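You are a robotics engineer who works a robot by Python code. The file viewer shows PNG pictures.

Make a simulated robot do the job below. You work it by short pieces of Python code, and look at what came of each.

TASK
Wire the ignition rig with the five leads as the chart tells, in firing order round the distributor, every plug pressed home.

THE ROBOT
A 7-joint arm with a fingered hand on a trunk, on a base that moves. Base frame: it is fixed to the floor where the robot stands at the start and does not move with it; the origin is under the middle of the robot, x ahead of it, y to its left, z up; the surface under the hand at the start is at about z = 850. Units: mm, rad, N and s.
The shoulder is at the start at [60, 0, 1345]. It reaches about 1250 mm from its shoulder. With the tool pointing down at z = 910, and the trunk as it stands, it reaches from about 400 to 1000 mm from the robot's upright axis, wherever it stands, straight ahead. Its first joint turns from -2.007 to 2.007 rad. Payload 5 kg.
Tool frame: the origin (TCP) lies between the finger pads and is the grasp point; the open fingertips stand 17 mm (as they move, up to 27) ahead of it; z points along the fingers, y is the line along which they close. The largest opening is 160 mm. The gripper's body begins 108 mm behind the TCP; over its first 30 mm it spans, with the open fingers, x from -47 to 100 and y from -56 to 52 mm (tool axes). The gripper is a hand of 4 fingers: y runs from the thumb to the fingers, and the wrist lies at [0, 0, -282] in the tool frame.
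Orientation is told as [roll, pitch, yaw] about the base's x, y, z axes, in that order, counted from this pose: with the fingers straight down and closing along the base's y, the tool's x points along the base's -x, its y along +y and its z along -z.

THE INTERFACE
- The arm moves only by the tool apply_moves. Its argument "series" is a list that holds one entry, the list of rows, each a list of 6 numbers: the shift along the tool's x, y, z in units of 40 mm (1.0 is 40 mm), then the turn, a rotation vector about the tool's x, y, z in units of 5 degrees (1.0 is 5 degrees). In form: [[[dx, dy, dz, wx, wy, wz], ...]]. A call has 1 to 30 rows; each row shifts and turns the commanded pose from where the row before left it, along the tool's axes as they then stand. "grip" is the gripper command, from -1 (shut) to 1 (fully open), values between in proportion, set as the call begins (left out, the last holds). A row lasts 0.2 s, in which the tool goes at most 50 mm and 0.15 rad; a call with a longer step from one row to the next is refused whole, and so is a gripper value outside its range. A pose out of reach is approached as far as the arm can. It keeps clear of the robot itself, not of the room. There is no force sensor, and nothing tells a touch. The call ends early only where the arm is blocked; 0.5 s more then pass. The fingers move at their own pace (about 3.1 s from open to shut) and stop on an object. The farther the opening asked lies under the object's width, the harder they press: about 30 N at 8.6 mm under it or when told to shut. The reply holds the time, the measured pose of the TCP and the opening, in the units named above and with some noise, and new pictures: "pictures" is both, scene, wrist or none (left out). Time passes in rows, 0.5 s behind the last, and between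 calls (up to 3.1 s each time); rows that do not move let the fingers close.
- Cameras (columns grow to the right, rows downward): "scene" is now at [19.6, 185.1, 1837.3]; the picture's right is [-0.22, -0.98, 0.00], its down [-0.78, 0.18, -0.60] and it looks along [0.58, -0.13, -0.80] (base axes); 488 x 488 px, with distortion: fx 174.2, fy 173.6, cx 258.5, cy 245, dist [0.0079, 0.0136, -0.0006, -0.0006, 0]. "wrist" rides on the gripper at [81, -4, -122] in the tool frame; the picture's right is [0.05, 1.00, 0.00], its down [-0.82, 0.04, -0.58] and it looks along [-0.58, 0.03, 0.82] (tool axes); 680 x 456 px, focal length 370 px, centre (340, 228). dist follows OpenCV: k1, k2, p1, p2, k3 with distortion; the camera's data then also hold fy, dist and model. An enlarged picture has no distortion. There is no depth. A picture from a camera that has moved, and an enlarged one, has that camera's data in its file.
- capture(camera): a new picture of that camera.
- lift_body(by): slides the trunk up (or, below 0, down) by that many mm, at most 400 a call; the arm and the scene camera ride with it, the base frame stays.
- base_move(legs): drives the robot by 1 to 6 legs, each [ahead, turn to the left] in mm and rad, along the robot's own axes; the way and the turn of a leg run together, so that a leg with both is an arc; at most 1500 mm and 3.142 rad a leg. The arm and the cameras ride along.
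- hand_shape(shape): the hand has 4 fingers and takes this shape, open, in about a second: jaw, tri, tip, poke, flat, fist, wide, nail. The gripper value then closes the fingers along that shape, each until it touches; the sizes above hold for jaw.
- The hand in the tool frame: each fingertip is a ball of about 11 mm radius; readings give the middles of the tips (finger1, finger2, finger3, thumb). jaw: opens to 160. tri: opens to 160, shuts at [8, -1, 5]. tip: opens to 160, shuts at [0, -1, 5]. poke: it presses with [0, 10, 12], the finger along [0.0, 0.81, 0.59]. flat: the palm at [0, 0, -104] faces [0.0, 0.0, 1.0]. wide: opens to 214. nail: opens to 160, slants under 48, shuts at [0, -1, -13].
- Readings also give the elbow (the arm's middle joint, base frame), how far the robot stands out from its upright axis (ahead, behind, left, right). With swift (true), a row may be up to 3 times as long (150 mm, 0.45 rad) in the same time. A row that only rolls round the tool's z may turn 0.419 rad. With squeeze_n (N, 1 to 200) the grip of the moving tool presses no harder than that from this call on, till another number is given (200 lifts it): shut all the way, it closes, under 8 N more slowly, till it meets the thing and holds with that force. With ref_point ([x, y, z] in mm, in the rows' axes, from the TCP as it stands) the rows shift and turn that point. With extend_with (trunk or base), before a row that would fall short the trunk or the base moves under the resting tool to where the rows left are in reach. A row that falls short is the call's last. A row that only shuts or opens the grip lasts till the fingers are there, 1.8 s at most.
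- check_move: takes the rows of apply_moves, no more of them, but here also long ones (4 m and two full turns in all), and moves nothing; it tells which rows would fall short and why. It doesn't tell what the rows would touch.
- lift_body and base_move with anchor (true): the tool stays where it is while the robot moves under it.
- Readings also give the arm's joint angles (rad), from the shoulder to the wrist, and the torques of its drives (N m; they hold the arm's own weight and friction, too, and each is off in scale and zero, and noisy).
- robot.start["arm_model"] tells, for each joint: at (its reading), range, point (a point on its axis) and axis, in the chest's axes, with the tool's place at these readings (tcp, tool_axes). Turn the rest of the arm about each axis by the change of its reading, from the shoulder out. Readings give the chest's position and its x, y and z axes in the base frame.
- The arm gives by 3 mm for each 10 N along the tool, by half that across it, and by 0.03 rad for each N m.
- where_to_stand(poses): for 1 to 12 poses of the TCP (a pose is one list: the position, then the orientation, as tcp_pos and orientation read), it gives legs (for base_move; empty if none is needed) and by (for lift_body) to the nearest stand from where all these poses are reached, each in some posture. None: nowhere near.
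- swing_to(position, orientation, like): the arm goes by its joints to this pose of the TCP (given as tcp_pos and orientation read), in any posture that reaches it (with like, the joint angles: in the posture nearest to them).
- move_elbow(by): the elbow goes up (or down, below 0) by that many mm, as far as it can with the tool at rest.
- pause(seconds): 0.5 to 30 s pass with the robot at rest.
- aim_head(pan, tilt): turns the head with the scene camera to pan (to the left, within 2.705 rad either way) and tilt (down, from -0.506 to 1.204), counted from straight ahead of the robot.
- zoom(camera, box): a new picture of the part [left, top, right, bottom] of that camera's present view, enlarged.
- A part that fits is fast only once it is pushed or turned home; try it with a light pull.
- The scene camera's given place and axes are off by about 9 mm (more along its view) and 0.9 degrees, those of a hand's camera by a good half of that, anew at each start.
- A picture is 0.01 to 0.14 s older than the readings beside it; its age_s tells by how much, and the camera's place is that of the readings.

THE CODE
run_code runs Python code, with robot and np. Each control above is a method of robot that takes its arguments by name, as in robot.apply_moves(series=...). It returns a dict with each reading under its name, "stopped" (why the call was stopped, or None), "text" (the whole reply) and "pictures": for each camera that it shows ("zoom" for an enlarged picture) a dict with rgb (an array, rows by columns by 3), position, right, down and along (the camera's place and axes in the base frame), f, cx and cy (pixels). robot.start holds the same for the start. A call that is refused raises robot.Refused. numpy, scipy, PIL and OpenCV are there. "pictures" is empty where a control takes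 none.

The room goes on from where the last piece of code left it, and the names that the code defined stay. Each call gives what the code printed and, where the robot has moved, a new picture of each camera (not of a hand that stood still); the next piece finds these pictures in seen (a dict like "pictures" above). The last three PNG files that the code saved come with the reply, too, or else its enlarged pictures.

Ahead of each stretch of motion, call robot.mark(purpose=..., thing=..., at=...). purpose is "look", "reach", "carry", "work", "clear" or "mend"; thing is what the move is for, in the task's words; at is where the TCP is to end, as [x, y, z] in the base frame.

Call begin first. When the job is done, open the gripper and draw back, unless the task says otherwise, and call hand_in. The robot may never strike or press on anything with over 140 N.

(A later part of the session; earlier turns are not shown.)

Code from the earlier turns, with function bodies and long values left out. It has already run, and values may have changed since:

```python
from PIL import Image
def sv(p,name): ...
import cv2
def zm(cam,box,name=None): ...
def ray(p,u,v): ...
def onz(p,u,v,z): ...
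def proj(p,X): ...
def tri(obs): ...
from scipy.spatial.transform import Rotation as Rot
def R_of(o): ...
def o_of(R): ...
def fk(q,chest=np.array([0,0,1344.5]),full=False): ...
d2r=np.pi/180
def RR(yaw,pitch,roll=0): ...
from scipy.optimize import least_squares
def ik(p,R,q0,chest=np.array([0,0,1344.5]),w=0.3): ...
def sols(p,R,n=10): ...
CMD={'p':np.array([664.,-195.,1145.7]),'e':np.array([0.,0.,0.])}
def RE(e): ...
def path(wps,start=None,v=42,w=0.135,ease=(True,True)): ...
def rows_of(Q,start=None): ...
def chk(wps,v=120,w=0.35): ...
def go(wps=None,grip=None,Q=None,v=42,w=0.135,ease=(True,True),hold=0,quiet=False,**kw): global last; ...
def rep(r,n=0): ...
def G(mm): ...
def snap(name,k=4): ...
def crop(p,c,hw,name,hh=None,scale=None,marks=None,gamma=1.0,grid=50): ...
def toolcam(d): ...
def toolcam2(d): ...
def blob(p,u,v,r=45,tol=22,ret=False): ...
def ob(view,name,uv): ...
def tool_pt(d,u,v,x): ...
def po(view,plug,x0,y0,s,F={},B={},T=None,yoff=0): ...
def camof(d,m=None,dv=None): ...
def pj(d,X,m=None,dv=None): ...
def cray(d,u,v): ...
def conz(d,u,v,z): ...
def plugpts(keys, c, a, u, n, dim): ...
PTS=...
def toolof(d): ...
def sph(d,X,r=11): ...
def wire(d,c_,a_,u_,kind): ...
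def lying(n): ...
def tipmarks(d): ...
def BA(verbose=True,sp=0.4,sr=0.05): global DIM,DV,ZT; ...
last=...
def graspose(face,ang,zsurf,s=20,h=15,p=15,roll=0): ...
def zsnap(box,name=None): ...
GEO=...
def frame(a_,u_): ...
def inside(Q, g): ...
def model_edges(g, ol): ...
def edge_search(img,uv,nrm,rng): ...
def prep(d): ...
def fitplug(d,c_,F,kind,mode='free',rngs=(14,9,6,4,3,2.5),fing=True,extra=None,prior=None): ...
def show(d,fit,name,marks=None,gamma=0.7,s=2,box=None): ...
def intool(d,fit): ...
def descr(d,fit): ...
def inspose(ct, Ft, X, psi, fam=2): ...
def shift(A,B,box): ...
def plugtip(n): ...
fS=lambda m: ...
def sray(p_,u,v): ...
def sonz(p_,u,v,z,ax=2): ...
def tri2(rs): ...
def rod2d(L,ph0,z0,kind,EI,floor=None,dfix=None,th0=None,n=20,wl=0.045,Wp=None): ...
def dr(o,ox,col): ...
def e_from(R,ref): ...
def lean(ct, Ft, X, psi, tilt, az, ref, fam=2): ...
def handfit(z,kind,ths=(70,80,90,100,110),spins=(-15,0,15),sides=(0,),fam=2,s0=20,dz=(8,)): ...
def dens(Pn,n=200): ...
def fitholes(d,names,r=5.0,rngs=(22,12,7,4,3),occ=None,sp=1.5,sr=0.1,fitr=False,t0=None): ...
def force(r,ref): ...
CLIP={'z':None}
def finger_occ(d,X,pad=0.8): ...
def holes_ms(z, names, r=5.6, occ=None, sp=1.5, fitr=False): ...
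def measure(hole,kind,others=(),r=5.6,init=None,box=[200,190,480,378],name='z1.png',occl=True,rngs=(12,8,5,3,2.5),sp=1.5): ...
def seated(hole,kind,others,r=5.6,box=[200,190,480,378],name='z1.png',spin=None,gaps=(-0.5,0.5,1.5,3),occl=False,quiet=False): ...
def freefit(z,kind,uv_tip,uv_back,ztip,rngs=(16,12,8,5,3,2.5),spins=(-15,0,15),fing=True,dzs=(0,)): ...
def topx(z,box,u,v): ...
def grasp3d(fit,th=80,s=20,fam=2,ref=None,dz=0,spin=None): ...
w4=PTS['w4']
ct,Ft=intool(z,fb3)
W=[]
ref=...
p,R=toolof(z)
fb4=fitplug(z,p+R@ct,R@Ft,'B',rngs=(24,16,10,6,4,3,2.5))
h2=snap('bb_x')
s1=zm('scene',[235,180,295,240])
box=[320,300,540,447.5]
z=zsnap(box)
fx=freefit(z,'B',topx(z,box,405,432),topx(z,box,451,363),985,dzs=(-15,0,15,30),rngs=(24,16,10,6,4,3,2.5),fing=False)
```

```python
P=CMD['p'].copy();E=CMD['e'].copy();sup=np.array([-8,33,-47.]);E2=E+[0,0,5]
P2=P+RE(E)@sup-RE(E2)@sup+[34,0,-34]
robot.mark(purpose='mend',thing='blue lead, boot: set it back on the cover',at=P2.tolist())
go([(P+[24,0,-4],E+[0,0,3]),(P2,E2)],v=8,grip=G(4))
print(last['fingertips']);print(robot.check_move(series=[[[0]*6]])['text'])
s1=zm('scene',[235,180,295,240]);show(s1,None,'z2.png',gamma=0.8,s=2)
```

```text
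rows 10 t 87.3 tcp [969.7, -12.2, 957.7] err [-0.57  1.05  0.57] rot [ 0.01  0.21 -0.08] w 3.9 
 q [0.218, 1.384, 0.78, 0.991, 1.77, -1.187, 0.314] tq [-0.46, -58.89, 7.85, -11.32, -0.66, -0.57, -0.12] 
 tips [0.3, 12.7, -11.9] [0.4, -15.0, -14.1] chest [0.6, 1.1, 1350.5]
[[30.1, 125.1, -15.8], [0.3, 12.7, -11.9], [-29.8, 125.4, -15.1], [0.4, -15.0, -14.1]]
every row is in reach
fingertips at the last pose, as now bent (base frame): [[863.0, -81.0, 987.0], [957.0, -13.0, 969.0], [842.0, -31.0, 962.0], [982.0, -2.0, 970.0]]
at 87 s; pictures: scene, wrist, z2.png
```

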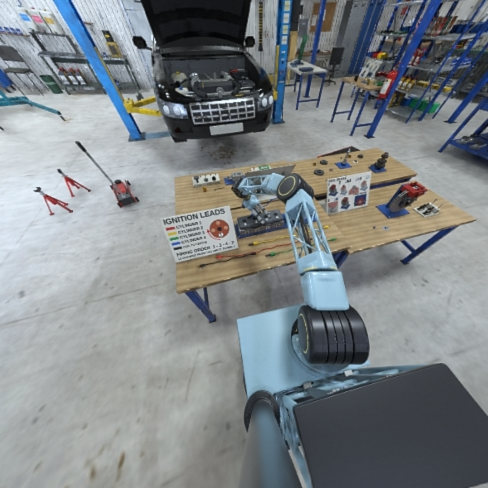

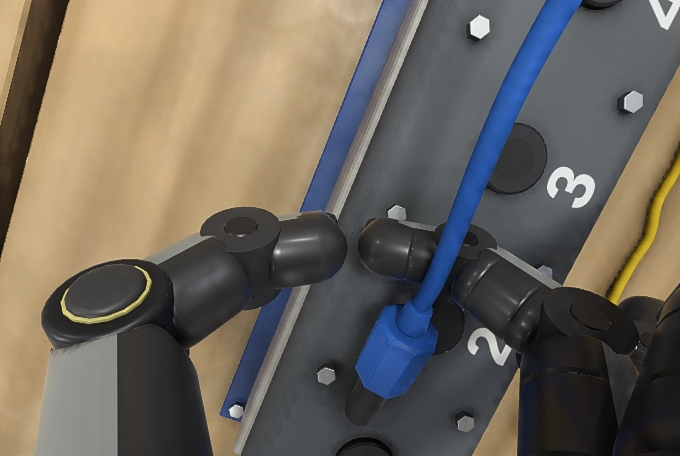

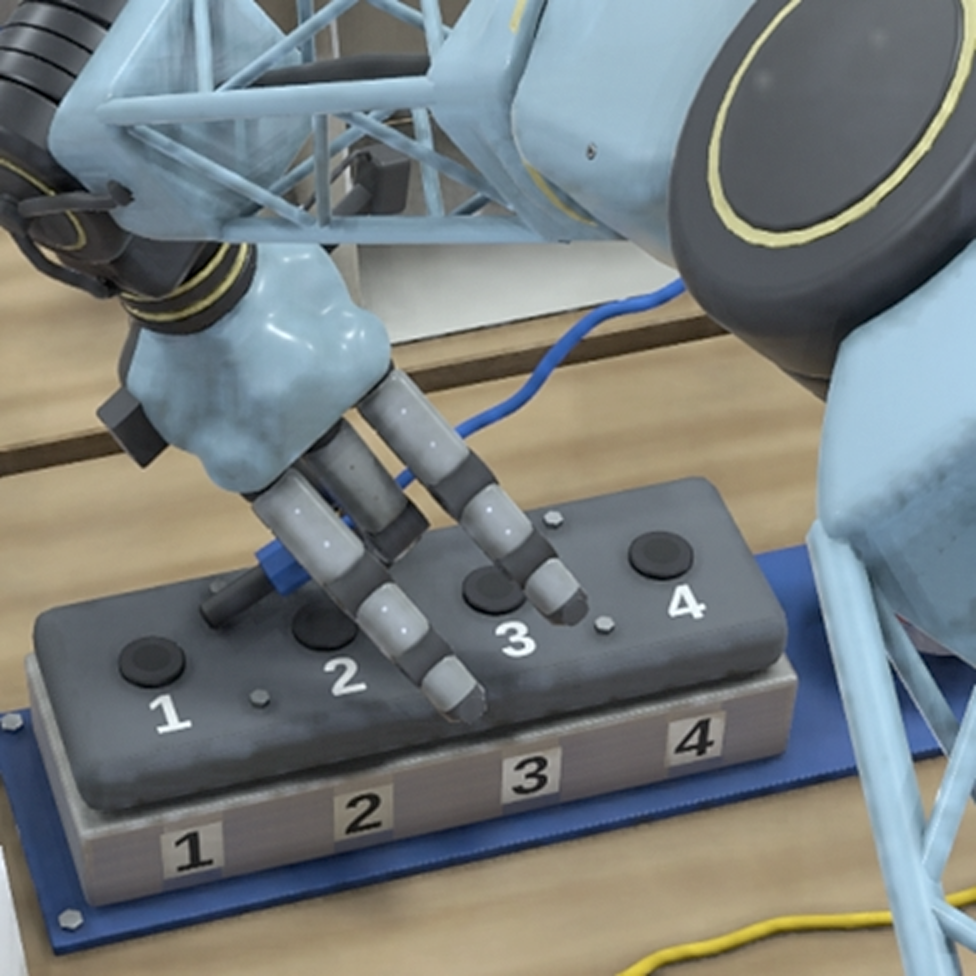

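```python
box=[280,290,520,451];z=zsnap(box)
fx=freefit(z,'B',topx(z,box,360,412),topx(z,box,409,333),951,dzs=(-3,3,10),rngs=(24,16,10,6,4,3,2.5),fing=False);descr(z,fx)
ct,Ft=intool(z,fx);P=CMD['p'].copy();E=CMD['e'].copy();R=RE(E)
dy=(ct-Ft[:,2]*25)[1]+2;print(dy)
go([(P+R[:,1]*dy+[0,0,3],E)],v=5,grip=G(38))
box=[240,230,500,404];z=zsnap(box);show(z,None,'z1.png')
```

```text
face [933.62  34.87 965.27] tip [927.97  65.97 950.24] az 100.3 el -25.4 spin 17.9 rms 0.21 sd [0.06 0.08 0.14 0.11 0.2  0.1 ]
in tool: face [-48.82  14.99 -30.55] tip [-83.04   7.66 -30.  ] theta 89.1 side -12.1 rms 0.21 sd [0.06 0.08 0.14 0.11 0.2  0.1 ]
22.222405930424834
rows 7 t 89.0 tcp [949.6, -22.0, 961.0] err [-0.22 -0.08  0.38] rot [-0.15  0.14 -0.08] w 36.3 
 q [0.258, 1.342, 0.775, 1.101, 1.758, -1.164, 0.368] tq [-0.57, -56.75, 8.55, -11.75, -0.59, -0.7, -0.28] 
 tips [-0.2, 28.0, -11.7] [0.3, -31.9, -13.9] chest [0.5, 1.0, 1350.5]
at 89 s; pictures: scene, wrist, z1.png
```

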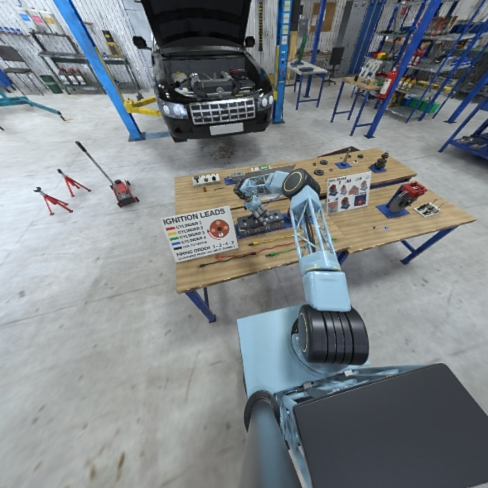

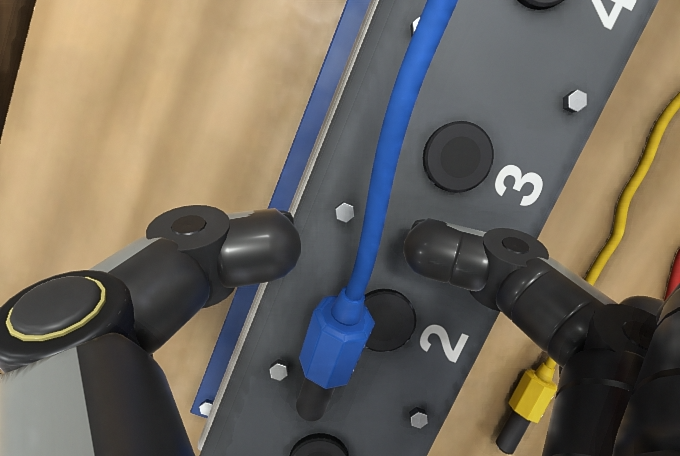

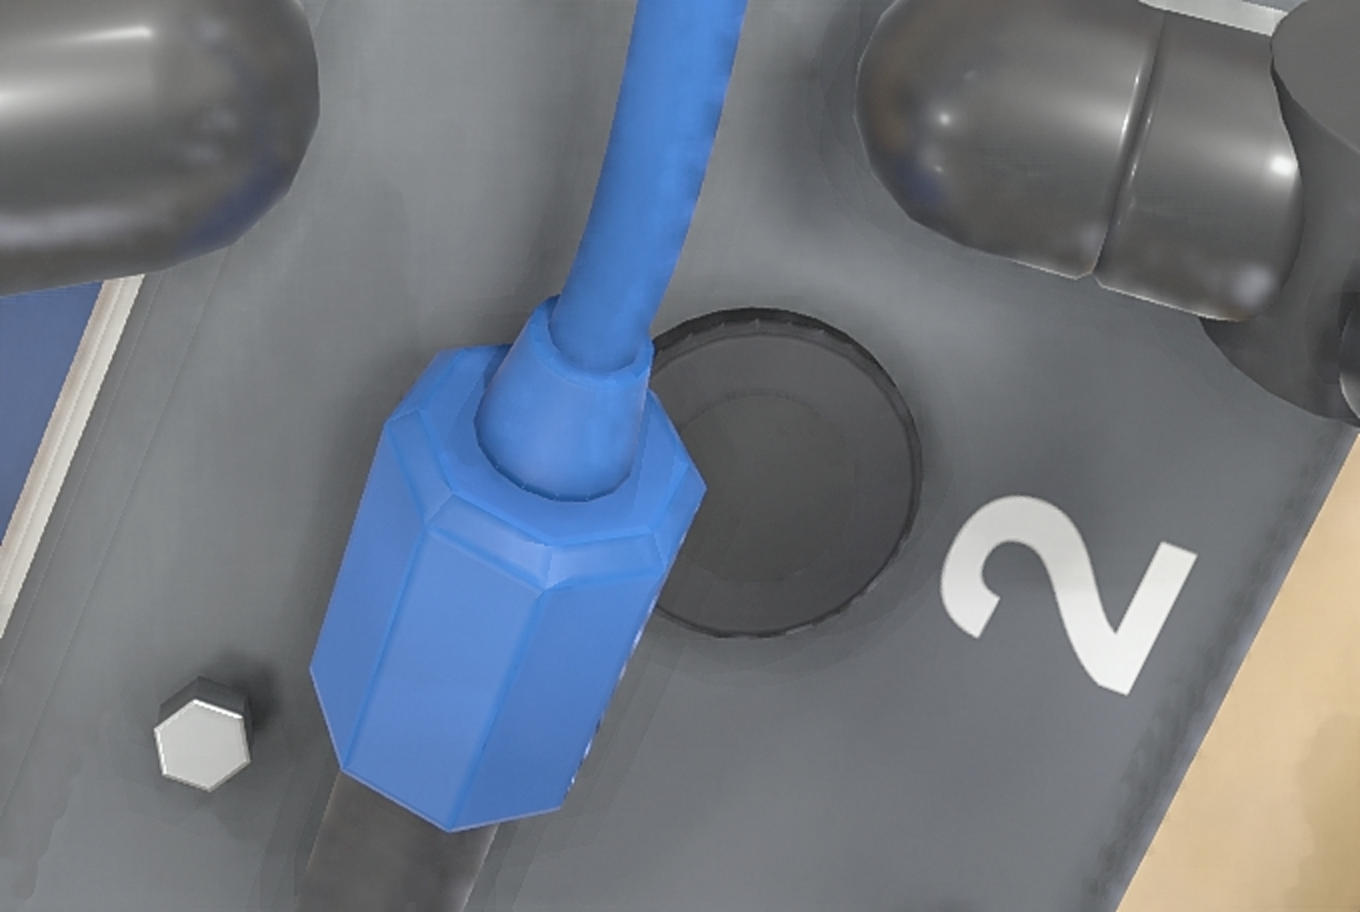

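```python
box=[240,270,480,431];z=zsnap(box)
fb=freefit(z,'B',topx(z,box,311,408),topx(z,box,344,318),951,dzs=(-2,3),rngs=(20,14,8,5,3,2.5),fing=False)
gp,ge=grasp3d(fb,th=84,s=17,dz=4.5,spin=np.clip(fb['spin'],-12,12));print(gp,ge)
robot.mark(purpose='reach',thing='blue lead, boot',at=gp.tolist())
go([(gp,ge)],v=14,w=0.08)
z=zsnap([235,170,465,324]);fb2=fitplug(z,fb['c'],fb['F'],'B',rngs=(20,14,8,5,3,2.5));descr(z,fb2);show(z,fb2,'z1.png',marks=tipmarks(z))
ct,Ft=intool(z,fb2);print('axis point at pinch',ct-Ft[:,2]*17,'tips',last['fingertips'][1],last['fingertips'][3])
```

```text
face [934.68  33.87 965.17] tip [928.43  65.51 951.57] az 101.2 el -22.9 spin 20.5 rms 0.26 sd [0.04 0.09 0.15 0.11 0.25 0.11]
[934.54  15.62 964.37] [-263.55   17.33   11.04]
rows 7 t 90.9 tcp [935.3, 16.2, 964.7] err [0.76 0.58 0.33] rot [-0.08  0.    0.39] w 36.3 
 q [0.141, 1.473, 0.845, 0.712, 1.981, -1.48, 0.318] tq [-0.2, -59.81, 6.87, -11.02, -0.56, -0.82, -0.17] 
 tips [-0.2, 28.0, -11.7] [0.3, -31.9, -13.9] chest [0.6, 1.1, 1350.5]
in tool: face [-16.9   -2.62  -5.17] tip [-51.74  -2.85  -1.76] theta 84.4 side -0.4 rms 0.24 sd [0.04 0.07 0.13 0.17 0.24 0.12]
axis point at pinch [ 0.01 -2.51 -6.82] tips [-0.2, 28.0, -11.7] [0.3, -31.9, -13.9]
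at 91 s; pictures: scene, wrist, z1.png
```

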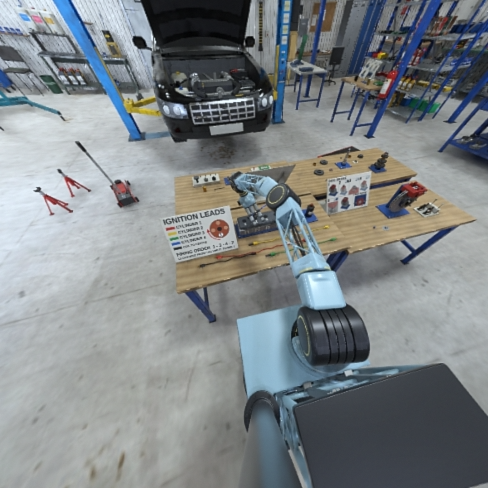

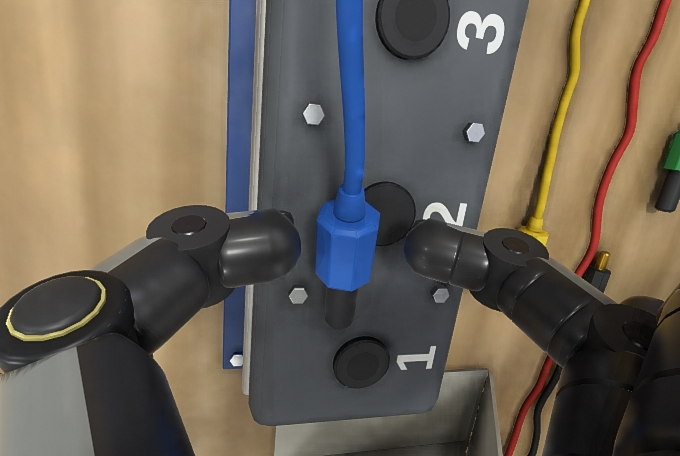

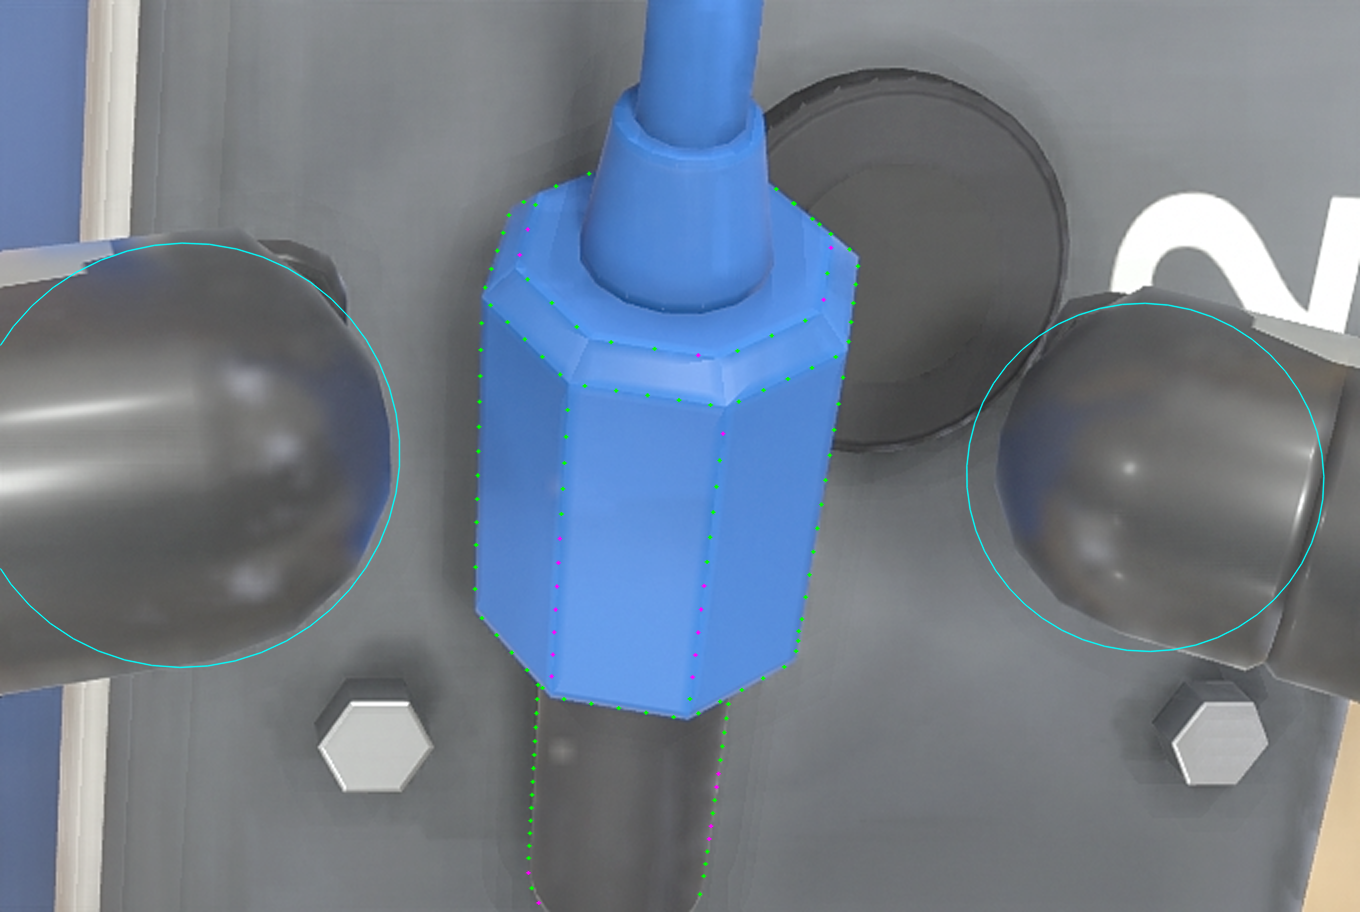

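```python
R=RE(ge);gp2=gp+R[:,2]*1.5-R[:,1]*0.8
go([(gp2,ge)],grip=-1,hold=6,squeeze_n=8)
def track(kind,init,box=[235,170,475,331],name='z1.png',s=2,thr=0.45):
    z=zsnap(box);p,R=toolof(z);best=None
    for dx,dz_,dth in [(0,0,0),(0,3,0),(0,-3,0),(-3,0,0),(3,0,0),(0,3,10),(0,0,-10),(0,5,0),(0,0,10),(0,5,15)]:
        Rr=Rot.from_euler('y',-dth*d2r*np.sign(-init[1][0,2])).as_matrix();piv=init[0]-init[1][:,2]*18
        c_=piv+Rr@(init[0]-piv)+[dx,0,dz_]
        try: f1=fitplug(z,p+R@c_,R@Rr@init[1],kind,rngs=(18,12,8,5,3,2.5))
        except Exception: continue
        s_=float((f1['w']*(np.abs(f1['r'])<1.0)).sum())
        if best is None or s_>best[0]:best=(s_,f1)
    f1=best[1];descr(z,f1);c_,F_=intool(z,f1);t_=c_[0]/F_[0,2];print(' pinch at s=%.1f axis z=%.1f'%(t_,(c_-F_[:,2]*t_)[2]),'width',last['grip_width'])
    show(z,f1,name,marks=tipmarks(z),s=s);return z,f1
z,fb3=track('B',(ct,Ft));ct,Ft=intool(z,fb3);print(last['fingertips'])
```

```text
rows 1 t 92.8 tcp [934.7, 16.1, 963.2] err [-0.39  0.87  0.39] rot [-0.19 -0.02  0.39] w 16.8 
 q [0.14, 1.475, 0.845, 0.712, 1.981, -1.478, 0.318] tq [-0.26, -59.21, 6.61, -11.8, -0.42, -1.05, -0.21] 
 tips [-0.3, 16.7, -13.0] [0.3, -23.4, -13.5] chest [0.5, 1.1, 1350.5]
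in tool: face [-15.82  -2.47  -6.82] tip [-50.61  -2.66  -3.05] theta 83.8 side -0.3 rms 0.33 sd [0.05 0.08 0.16 0.15 0.26 0.14]
 pinch at s=15.9 axis z=-8.5 width 16.8
[[30.6, 110.8, -2.5], [-0.3, 16.7, -13.0], [-29.2, 110.7, -2.8], [0.3, -23.4, -13.5]]
at 93 s; pictures: scene, wrist, z1.png
```

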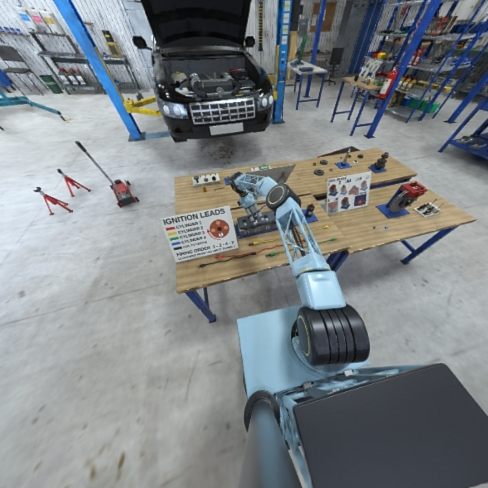

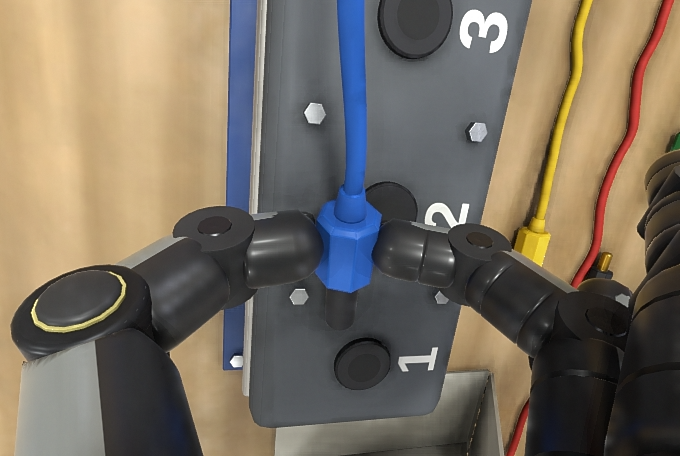

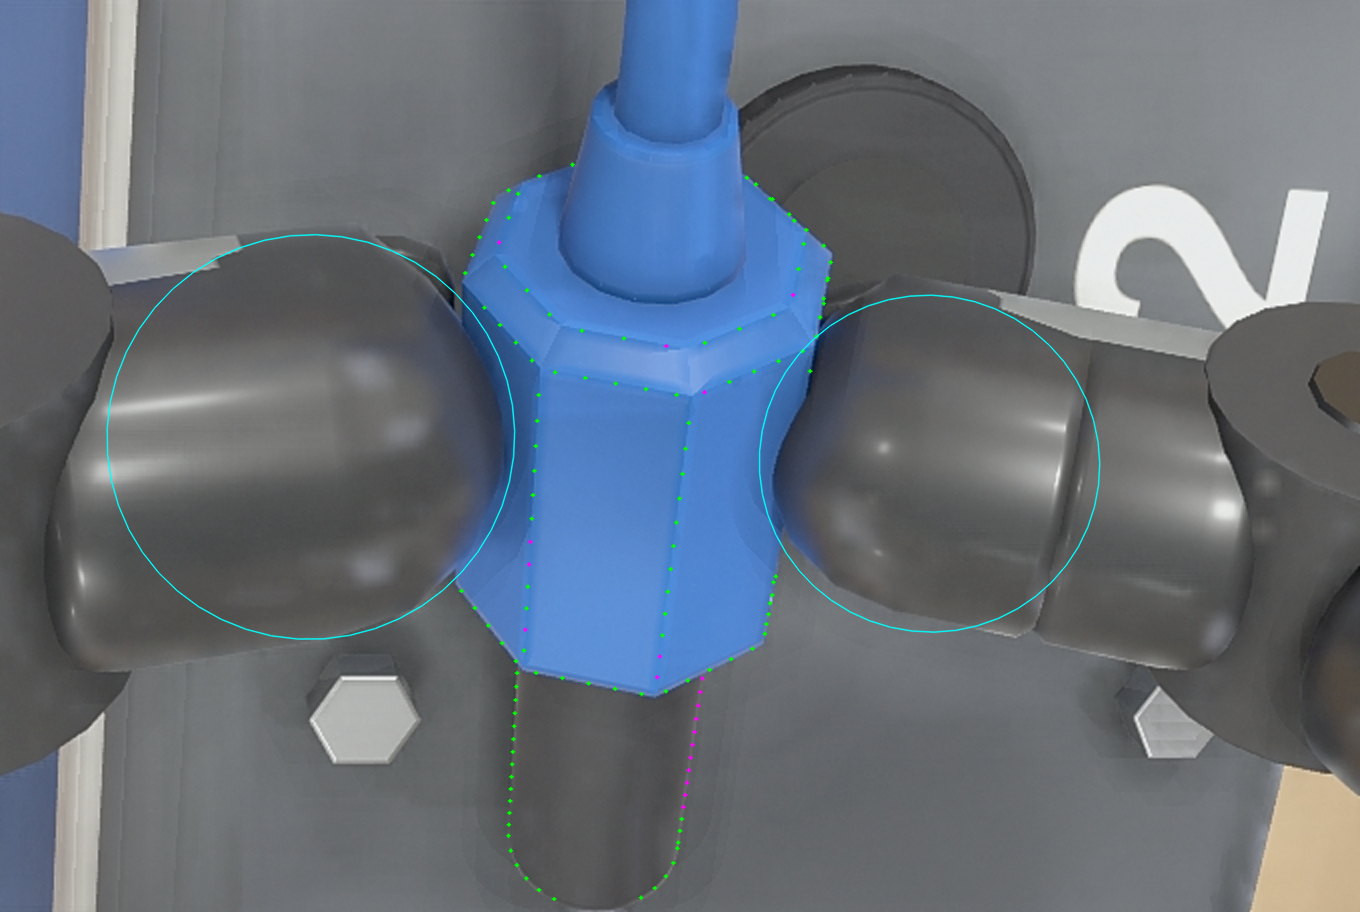

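```python
ref=CMD['e'].copy();W=[]
for X,psi,tl,az in (((933,20,996),-74,54,-78),((928,-68,1012),-57,22,-74),(w4+[0,0,35+16],-45,0,0)):
    w_=lean(ct,Ft,X,psi,tl,az,ref);ref=w_[1];W.append(w_)
robot.mark(purpose='carry',thing='blue lead, boot to cylinder 4',at=(W[-1][0]-[0,0,51]).tolist())
go(W[:1],v=14,w=0.08)
z,fb4=track('B',(ct,Ft),s=1)
```

```text
rows 7 t 94.5 tcp [934.4, 2.3, 997.9] err [-0.43 -0.49  0.06] rot [ 0.16  0.1  -0.22] w 13.6 
 q [0.211, 1.267, 0.738, 1.183, 1.737, -1.211, 0.632] tq [-0.37, -55.54, 8.43, -12.72, -0.66, -1.02, -0.33] 
 tips [-0.8, 16.3, -11.6] [0.2, -22.1, -14.0] chest [0.4, 1.1, 1350.5]
in tool: face [-15.83  -2.65  -3.39] tip [-50.59  -3.1    0.69] theta 83.3 side -0.7 rms 0.32 sd [0.02 0.05 0.2  0.12 0.3  0.23]
 pinch at s=15.9 axis z=-5.2 width 13.6
at 95 s; pictures: scene, wrist, z1.png
```

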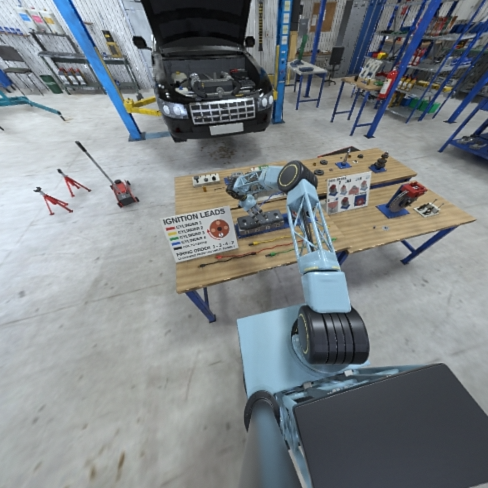

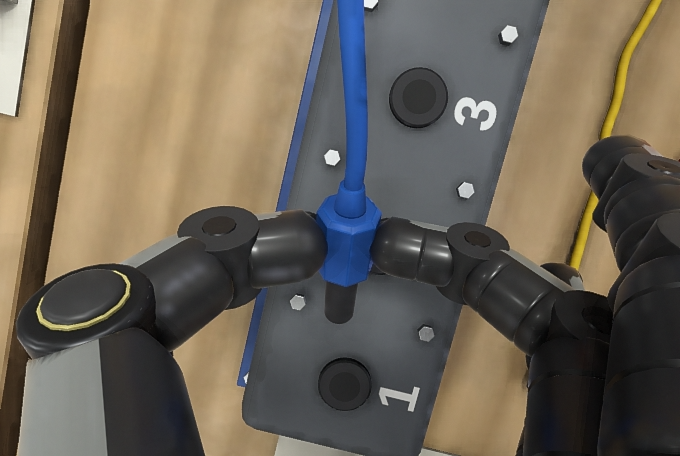

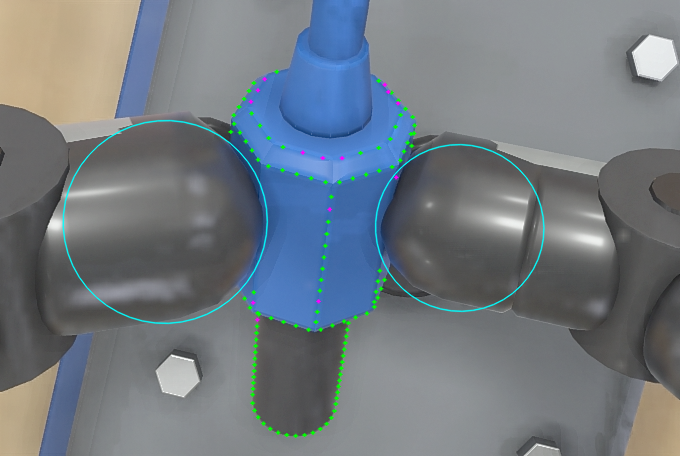

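```python
ct,Ft=intool(z,fb4)
z,fb5=track('B',(ct,Ft),s=1);ct2,Ft2=intool(z,fb5)
if np.linalg.norm(ct2-ct)<0.6:
    ct,Ft=ct2,Ft2;ref=CMD['e'].copy();W=[]
    for X,psi,tl,az in (((928,-68,1012),-57,22,-74),(w4+[0,0,35+16],-45,0,0)):
        w_=lean(ct,Ft,X,psi,tl,az,ref);ref=w_[1];W.append(w_)
    go(W,v=28,w=0.11)
    z,fb6=track('B',(ct,Ft),box=[200,190,480,378]);print('plug',fb6['c'],fb6['F'][:,2],fb6['tip']-w4)
    s2=zm('scene',[225,165,325,265],'z3.png')
```

```text
in tool: face [-15.81  -2.65  -3.41] tip [-50.56  -3.1    0.68] theta 83.3 side -0.7 rms 0.33 sd [0.02 0.05 0.2  0.12 0.3  0.23]
 pinch at s=15.9 axis z=-5.3 width 13.6
rows 12 t 97.4 tcp [924.2, -153.6, 1015.9] err [-0.72 -0.69  0.74] rot [ 0.28  0.15 -0.2 ] w 13.6 
 q [0.089, 1.243, 0.208, 1.599, 0.796, -1.367, 1.201] tq [-0.34, -52.07, 2.16, -10.35, -0.53, -2.75, -0.32] 
 tips [-0.8, 16.3, -11.6] [0.2, -22.1, -14.0] chest [-0.0, -0.5, 1347.8]
in tool: face [-15.94  -2.44  -3.83] tip [-50.8   -2.71  -0.66] theta 84.8 side -0.4 rms 0.30 sd [0.1  0.12 0.17 0.11 0.1  0.34]
 pinch at s=16.0 axis z=-5.3 width 13.6
plug [ 923.32 -147.76 1001.92] [-0.02  0.02 -1.  ] [-0.48  0.4  18.11]
at 97 s; pictures: scene, wrist, z1.png, z3.png
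```

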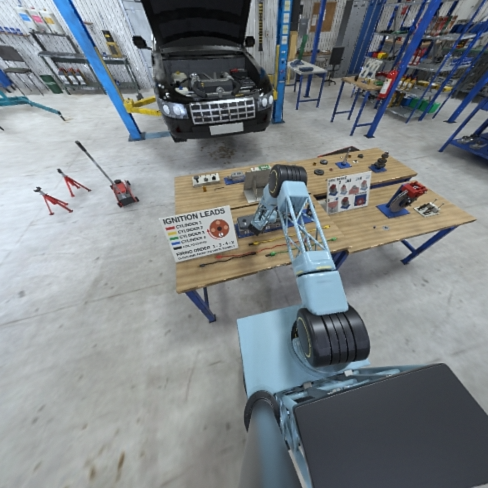

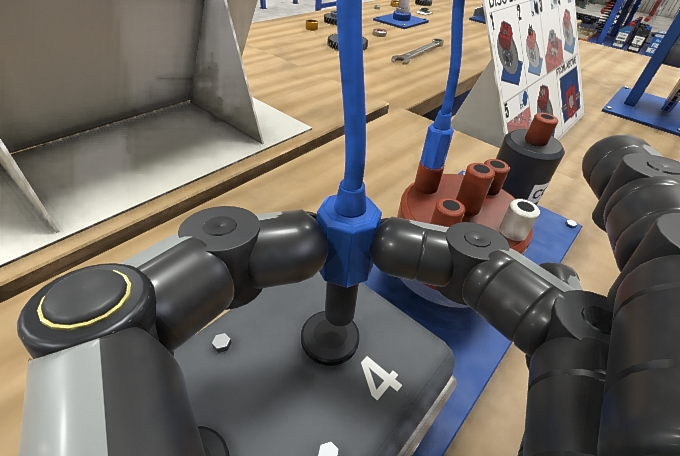

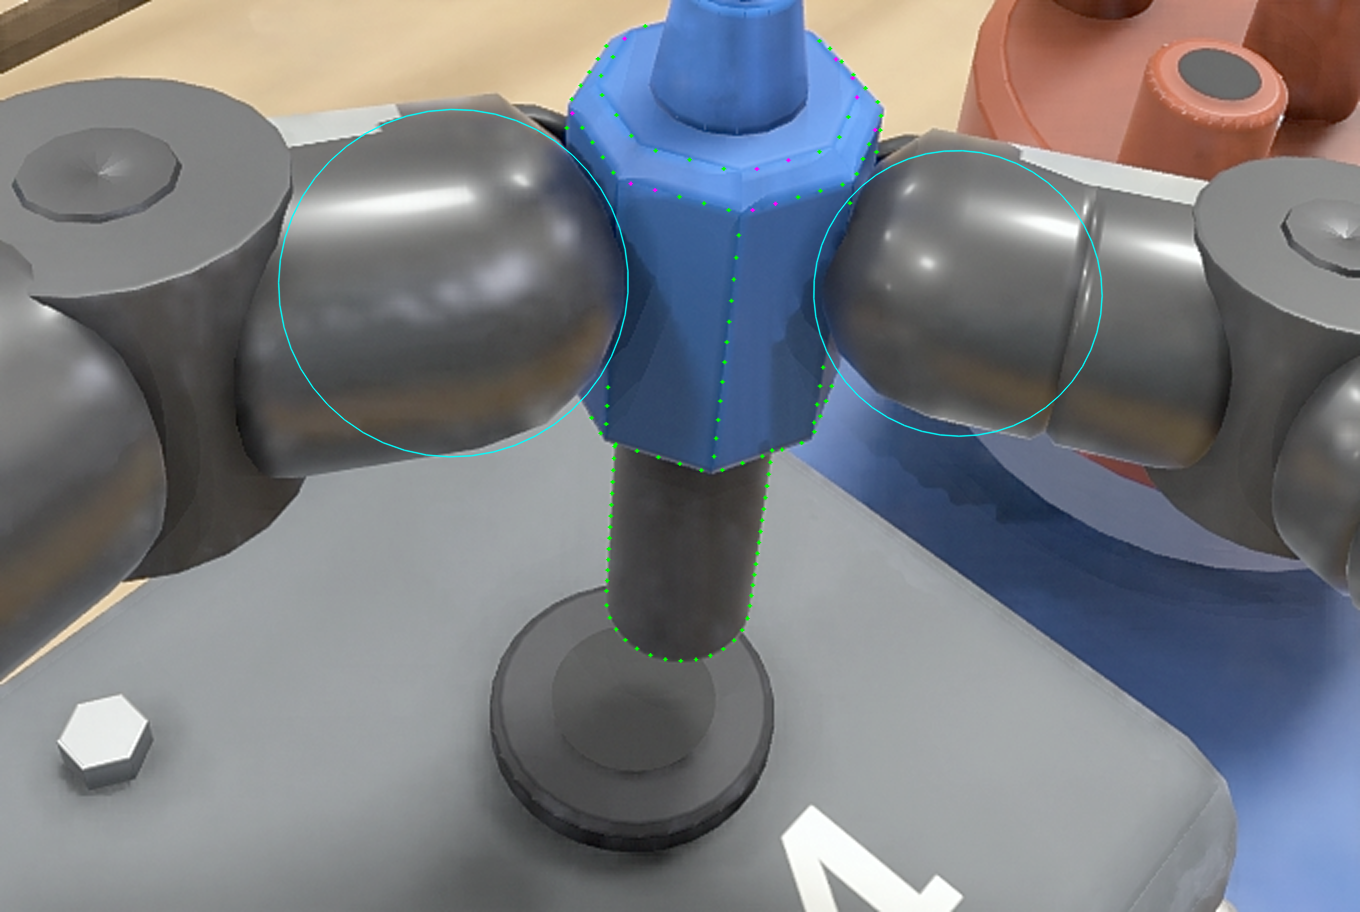

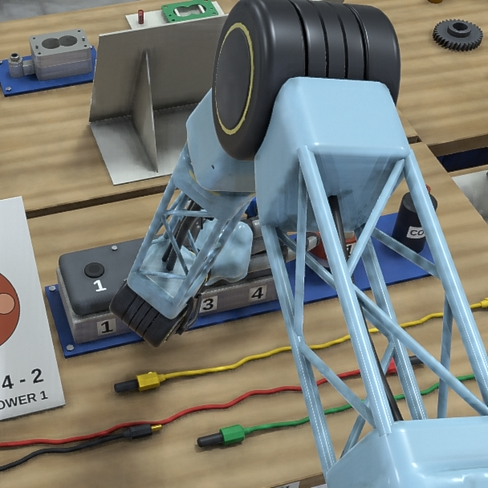

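```python
m4=snap('w4_h')
ht=holes_ms(m4,['left','centre','near','right','coil'],r=5.6);print('towers',ht['x'],ht['rms'])
def fitwell(z,name,uv=None,occ=None,dz=0.,r=8.6,fitr=False):
    t0=np.zeros(3) if uv is None else conz(z,*uv,PTS[name][2]+dz)-PTS[name]
    return fitholes(z,[name],r=r,occ=occ,rngs=(5,4,3,2.5),t0=t0,sp=1.0,sr=0.02,fitr=fitr)
hw=fitwell(z,'w4',(634/2,697/2),occ=fb6,dz=ht['x'][2],fitr=True);print(hw['x'],hw['rms'],hw['pos'])
hw=fitwell(z,'w4',(634/2,697/2),occ=fb6,dz=ht['x'][2]);print(hw['x'],hw['rms'],hw['pos'])
print('on known height',conz(z,*pj(z,hw['pos']['w4']),PTS['w4'][2]+ht['x'][2]))
print('tip-hole',fb6['tip']-hw['pos']['w4']);show(z,[fb6,hw],'z1.png',gamma=0.5)
```

```text
towers [ 1.86  1.96  0.97  0.14 -0.01 -0.02  0.  ] 0.31291070127842824
[ 3.21  1.53 -0.1   0.    0.    0.    0.06] 0.08131259154709458 {'w4': array([ 926.17, -145.94,  948.73])}
[ 2.79  2.01  0.94  0.   -0.   -0.    0.  ] 0.0983007683103303 {'w4': array([ 925.74, -145.46,  949.76])}
on known height [ 925.73 -145.45  949.79]
tip-hole [-3.27 -1.61 17.17]
at 97 s; pictures: z1.png
```

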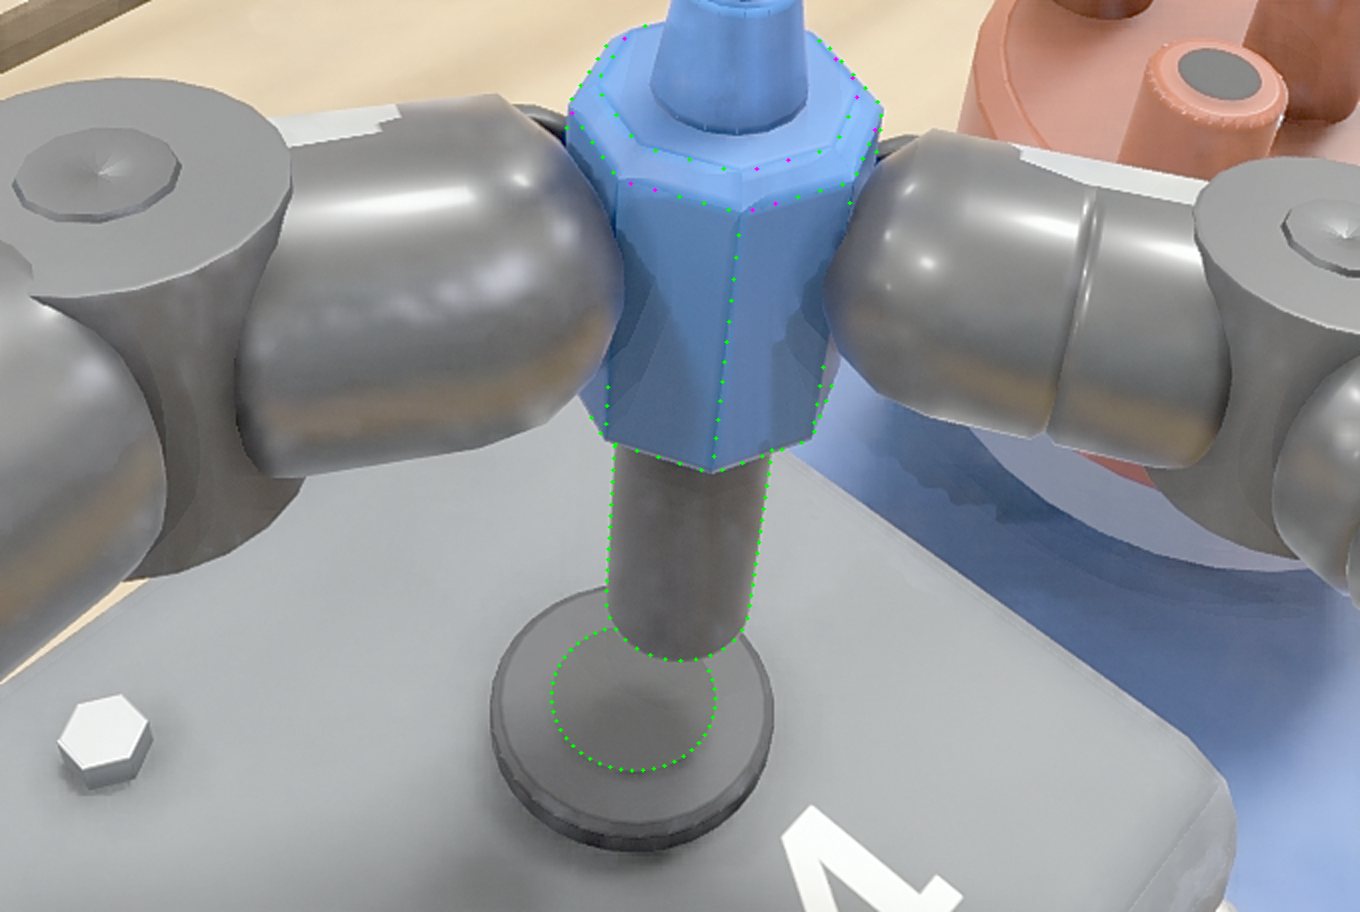

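```python
ct,Ft=intool(z,fb6);hp=hw['pos']['w4'];p,R=toolof(z);ref0=last
def align(z,fit,hp,psi,fam=2):
    # commanded pose that puts the plug upright with its seating face at the hole
    ct,Ft=intool(z,fit);p,R=toolof(z);dR=R@RE(CMD['e']).T
    P_,E_=inspose(ct,Ft,hp,psi,fam);E_=e_from(dR.T@RE(E_),CMD['e']);return P_-(p-CMD['p']),E_
Ps,Es=align(z,fb6,hp,-45);print(Ps,Es,CMD)
robot.mark(purpose='work',thing='blue lead, boot into cylinder 4',at=Ps.tolist())
go([(Ps+[0,0,40],Es),(Ps+[0,0,29],Es)],v=7,ease=(True,False),quiet=True)
go([(Ps+[0,0,19],Es)],v=5,ease=(False,True),grip=-1,squeeze_n=25)
print('F',force(last,ref0))
def measw(name,init,shift,kind='B',box=[200,190,480,378],nm='z1.png'):
    z=zsnap(box);p,R=toolof(z);f0=dict(c=p+R@init[0],F=R@init[1],kind=kind)
    h=fitrim(z,name,shift,f0);hp=h['pos']
    CLIP['z']=hp[2]+0.8;best=None
    try:
        for ds in (0,3,6):
            f1=fitplug(z,f0['c']-f0['F'][:,2]*ds,f0['F'],kind,rngs=(14,9,6,4,3,2.5));s_=float((f1['w']*(np.abs(f1['r'])<1.0)).sum())
            if best is None or s_>best[0]:best=(s_,f1)
    finally: CLIP['z']=None
    f1=best[1];descr(z,f1);print('rim shift',hp-PTS[name],'rms %.2f'%h['rms'],'face-hole',f1['c']-hp,'axis',np.round(f1['F'][:,2],3),'tool-cmd',p-CMD['p']);show(z,[f1,h],nm,gamma=0.55);return z,f1,hp
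RIM=dict(r=15.,zb=-4.4,zt=-1.4)
def fitrim(z,name,shift,occ=None,calib=False):
    img=prep(z);o,C=camof(z);c0=PTS[name]+shift;t=np.arange(0,360,5)*d2r;U=np.c_[np.cos(t),np.sin(t),0*t];T=np.c_[-np.sin(t),np.cos(t),0*t]
    v_=(o-c0)*[1,1,0];v_/=np.linalg.norm(v_);near=U@v_>0.08;keep=np.abs(U@v_)>0.0
    def P_(x): return c0+x[:3]+U*(RIM['r']+x[3])+np.outer(np.where(near,RIM['zb']+x[4],RIM['zt']+x[5]),[0,0,1])
    def vis(X):
        ok=~finger_occ(z,X,1.5)
        if occ is not None:
            Q_=(X-occ['c'])@occ['F'];w_=(o-occ['c'])@occ['F']-Q_;w_/=np.linalg.norm(w_,axis=1)[:,None];g=dict(GEO[occ['kind']]);g['r']+=1;g['Rc']+=1
            ok&=~inside(Q_[:,None,:]+w_[:,None,:]*np.arange(0,70,0.5)[None,:,None],g).any(1)
        return ok
    x=np.zeros(6);ok=vis(P_(x))
    if not calib:
        g_=cv2.cvtColor(img,cv2.COLOR_RGB2GRAY);best=(-1e9,None)
        for dx in np.arange(-3.5,3.6,0.25):
            for dy in np.arange(-3.5,3.6,0.25):
                X=P_(np.r_[dx,dy,0,0,0,0])[ok];ui=np.clip(pj(z,X-U[ok]*0.5).astype(int),0,[679,455]);uo=np.clip(pj(z,X+U[ok]*0.5).astype(int),0,[679,455])
                s_=np.clip(g_[uo[:,1],uo[:,0]]-g_[ui[:,1],ui[:,0]],-30,40).sum()
                if s_>best[0]:best=(s_,dx,dy)
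        x[:2]=best[1:]
    for rng in (5,4,3,2.5):
        X=P_(x);uv=pj(z,X);tg=pj(z,X+T*0.1)-uv;tg/=np.linalg.norm(tg,axis=1)[:,None];nrm=np.c_[-tg[:,1],tg[:,0]];ok=vis(X)
        off,st=edge_search(img,uv,nrm,rng);tgt=uv+nrm*off[:,None];w=ok*np.clip(st/np.median(st[ok]),0,1)
        pw=np.array([100,100,100,.1,.1,.1]) if calib else np.array([0.3,0.3,1.0,100,100,100])
        x=least_squares(lambda x:np.r_[((pj(z,P_(x))-tgt)*nrm).sum(1)*w,x*pw],x,loss='cauchy',f_scale=0.8).x
    res=((pj(z,P_(x))-tgt)*nrm).sum(1)
    return dict(pos=c0+x[:3],x=x,uv=pj(z,P_(x))[ok],r=res[ok],rms=float(np.sqrt(np.median(res[ok]**2))))
hc=fitrim(z,'w4',hp-PTS['w4'],fb6,calib=True);print('rim',hc['x'],hc['rms']);RIM['r']+=hc['x'][3];RIM['zb']+=hc['x'][4];RIM['zt']+=hc['x'][5];show(z,hc,'z2.png',s=1)
sh4=hp-PTS['w4']
z,fb7,hp=measw('w4',(ct,Ft),sh4)
```

```text
[ 926.99 -150.3   963.17] [-224.87   85.06    0.55] {'p': array([ 924.92, -152.91, 1015.16]), 'e': array([-225.  ,   83.3 ,    0.73])}
rows 3 t 99.7 tcp [926.4, -149.5, 986.0] err [-0.59  0.8   3.83] rot [-0.07  0.13  0.29] w 11.9 
 q [0.072, 1.318, 0.19, 1.541, 0.773, -1.403, 1.225] tq [-0.76, -46.9, 2.56, -6.66, -0.2, -0.64, -0.21] 
 tips [0.6, 16.5, -11.4] [-0.1, -20.1, -13.9] chest [-0.2, -0.3, 1347.9]
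F [ 0.48 -0.88  7.31]
rim [ 0.    0.   -0.   -0.01 -0.14 -0.13] 0.12238596574139395
in tool: face [-16.1   -2.5   -3.72] tip [-51.    -2.65  -1.07] theta 85.7 side -0.3 rms 0.50 sd [0.11 0.14 0.18 0.28 0.22 0.42]
rim shift [ 0.95  1.3  -0.52] rms 0.10 face-hole [-0.03  0.74 20.8 ] axis [-0.01  0.   -1.  ] tool-cmd [-1.09 -0.36  2.7 ]
at 100 s; pictures: scene, wrist, z2.png, z1.png
```

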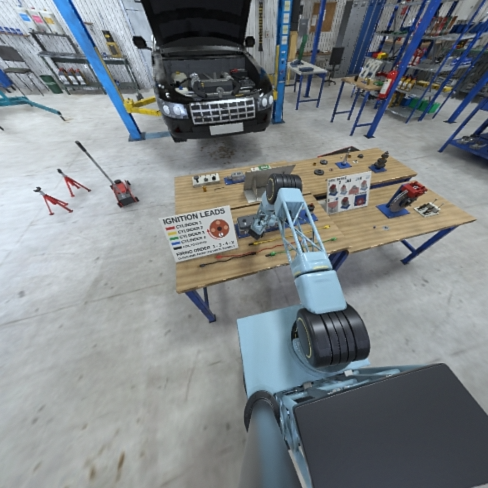

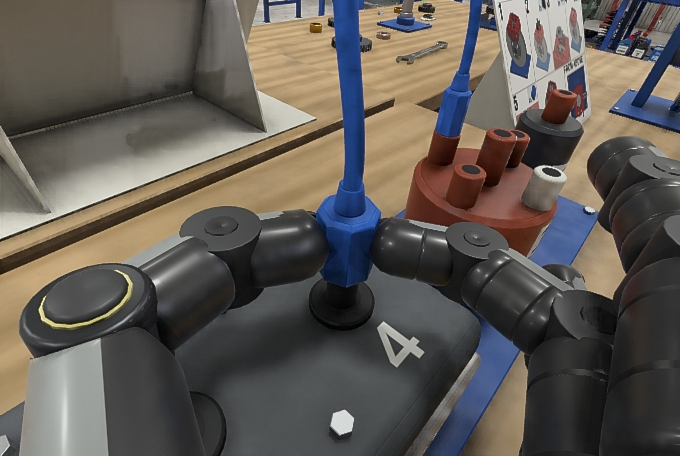

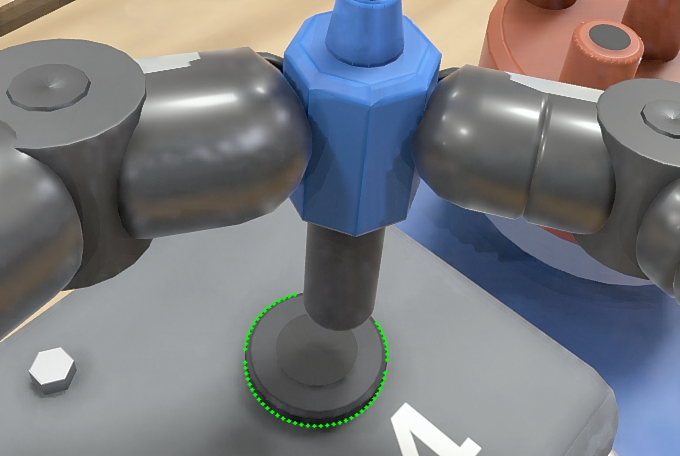

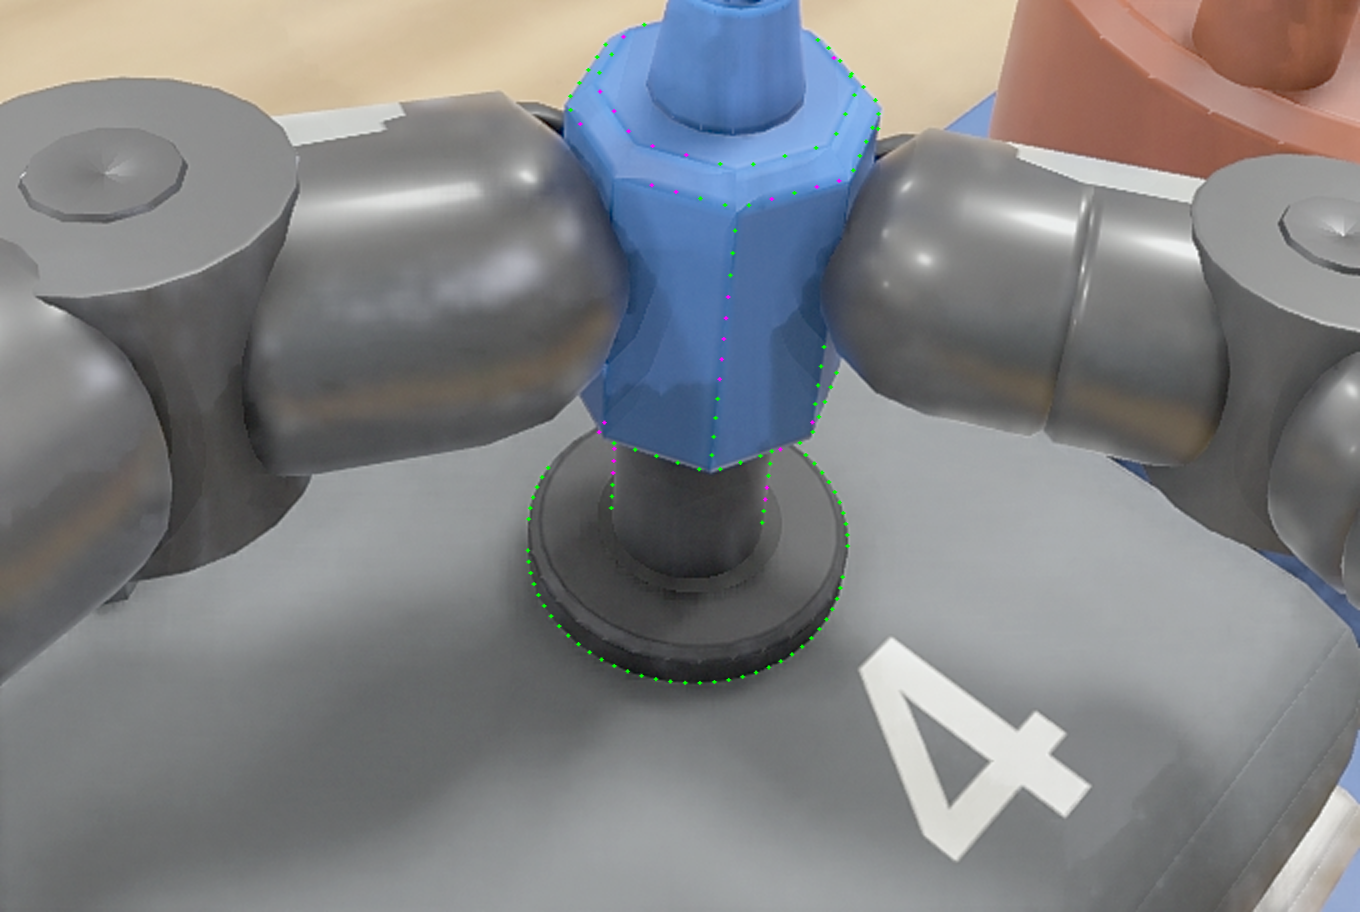

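```python
ct,Ft=intool(z,fb7);sh4=hp-PTS['w4']
go([(CMD['p']+[0,-0.4,-25],CMD['e'])],v=5,hold=1)
print('F',force(last,ref0))
z,fb8,hp=measw('w4',(ct,Ft),sh4)
zz=zsnap([285,235,405,315.5]);show(zz,None,'z2.png',gamma=0.5)
```

```text
rows 7 t 101.4 tcp [927.2, -150.8, 965.6] err [ 0.21 -0.1   8.43] rot [ 0.64 -0.18  0.26] w 11.8 
 q [0.073, 1.354, 0.192, 1.506, 0.766, -1.398, 1.237] tq [-1.9, -35.32, 3.29, -1.63, 0.27, 2.77, -0.55] 
 tips [0.6, 16.5, -11.4] [-0.1, -20.1, -13.9] chest [-1.2, -0.3, 1348.4]
F [-0.09 -2.11 20.05]
in tool: face [-13.94  -2.23  -4.86] tip [-48.84  -2.21  -2.15] theta 85.6 side 0.0 rms 0.24 sd [0.09 0.13 0.16 0.24 0.2  0.35]
rim shift [ 1.98  2.73 -0.32] rms 0.10 face-hole [-0.4   0.7   2.98] axis [-0.01  0.01 -1.  ] tool-cmd [0.33 0.76 7.75]
at 101 s; pictures: scene, wrist, z1.png, z2.png
```

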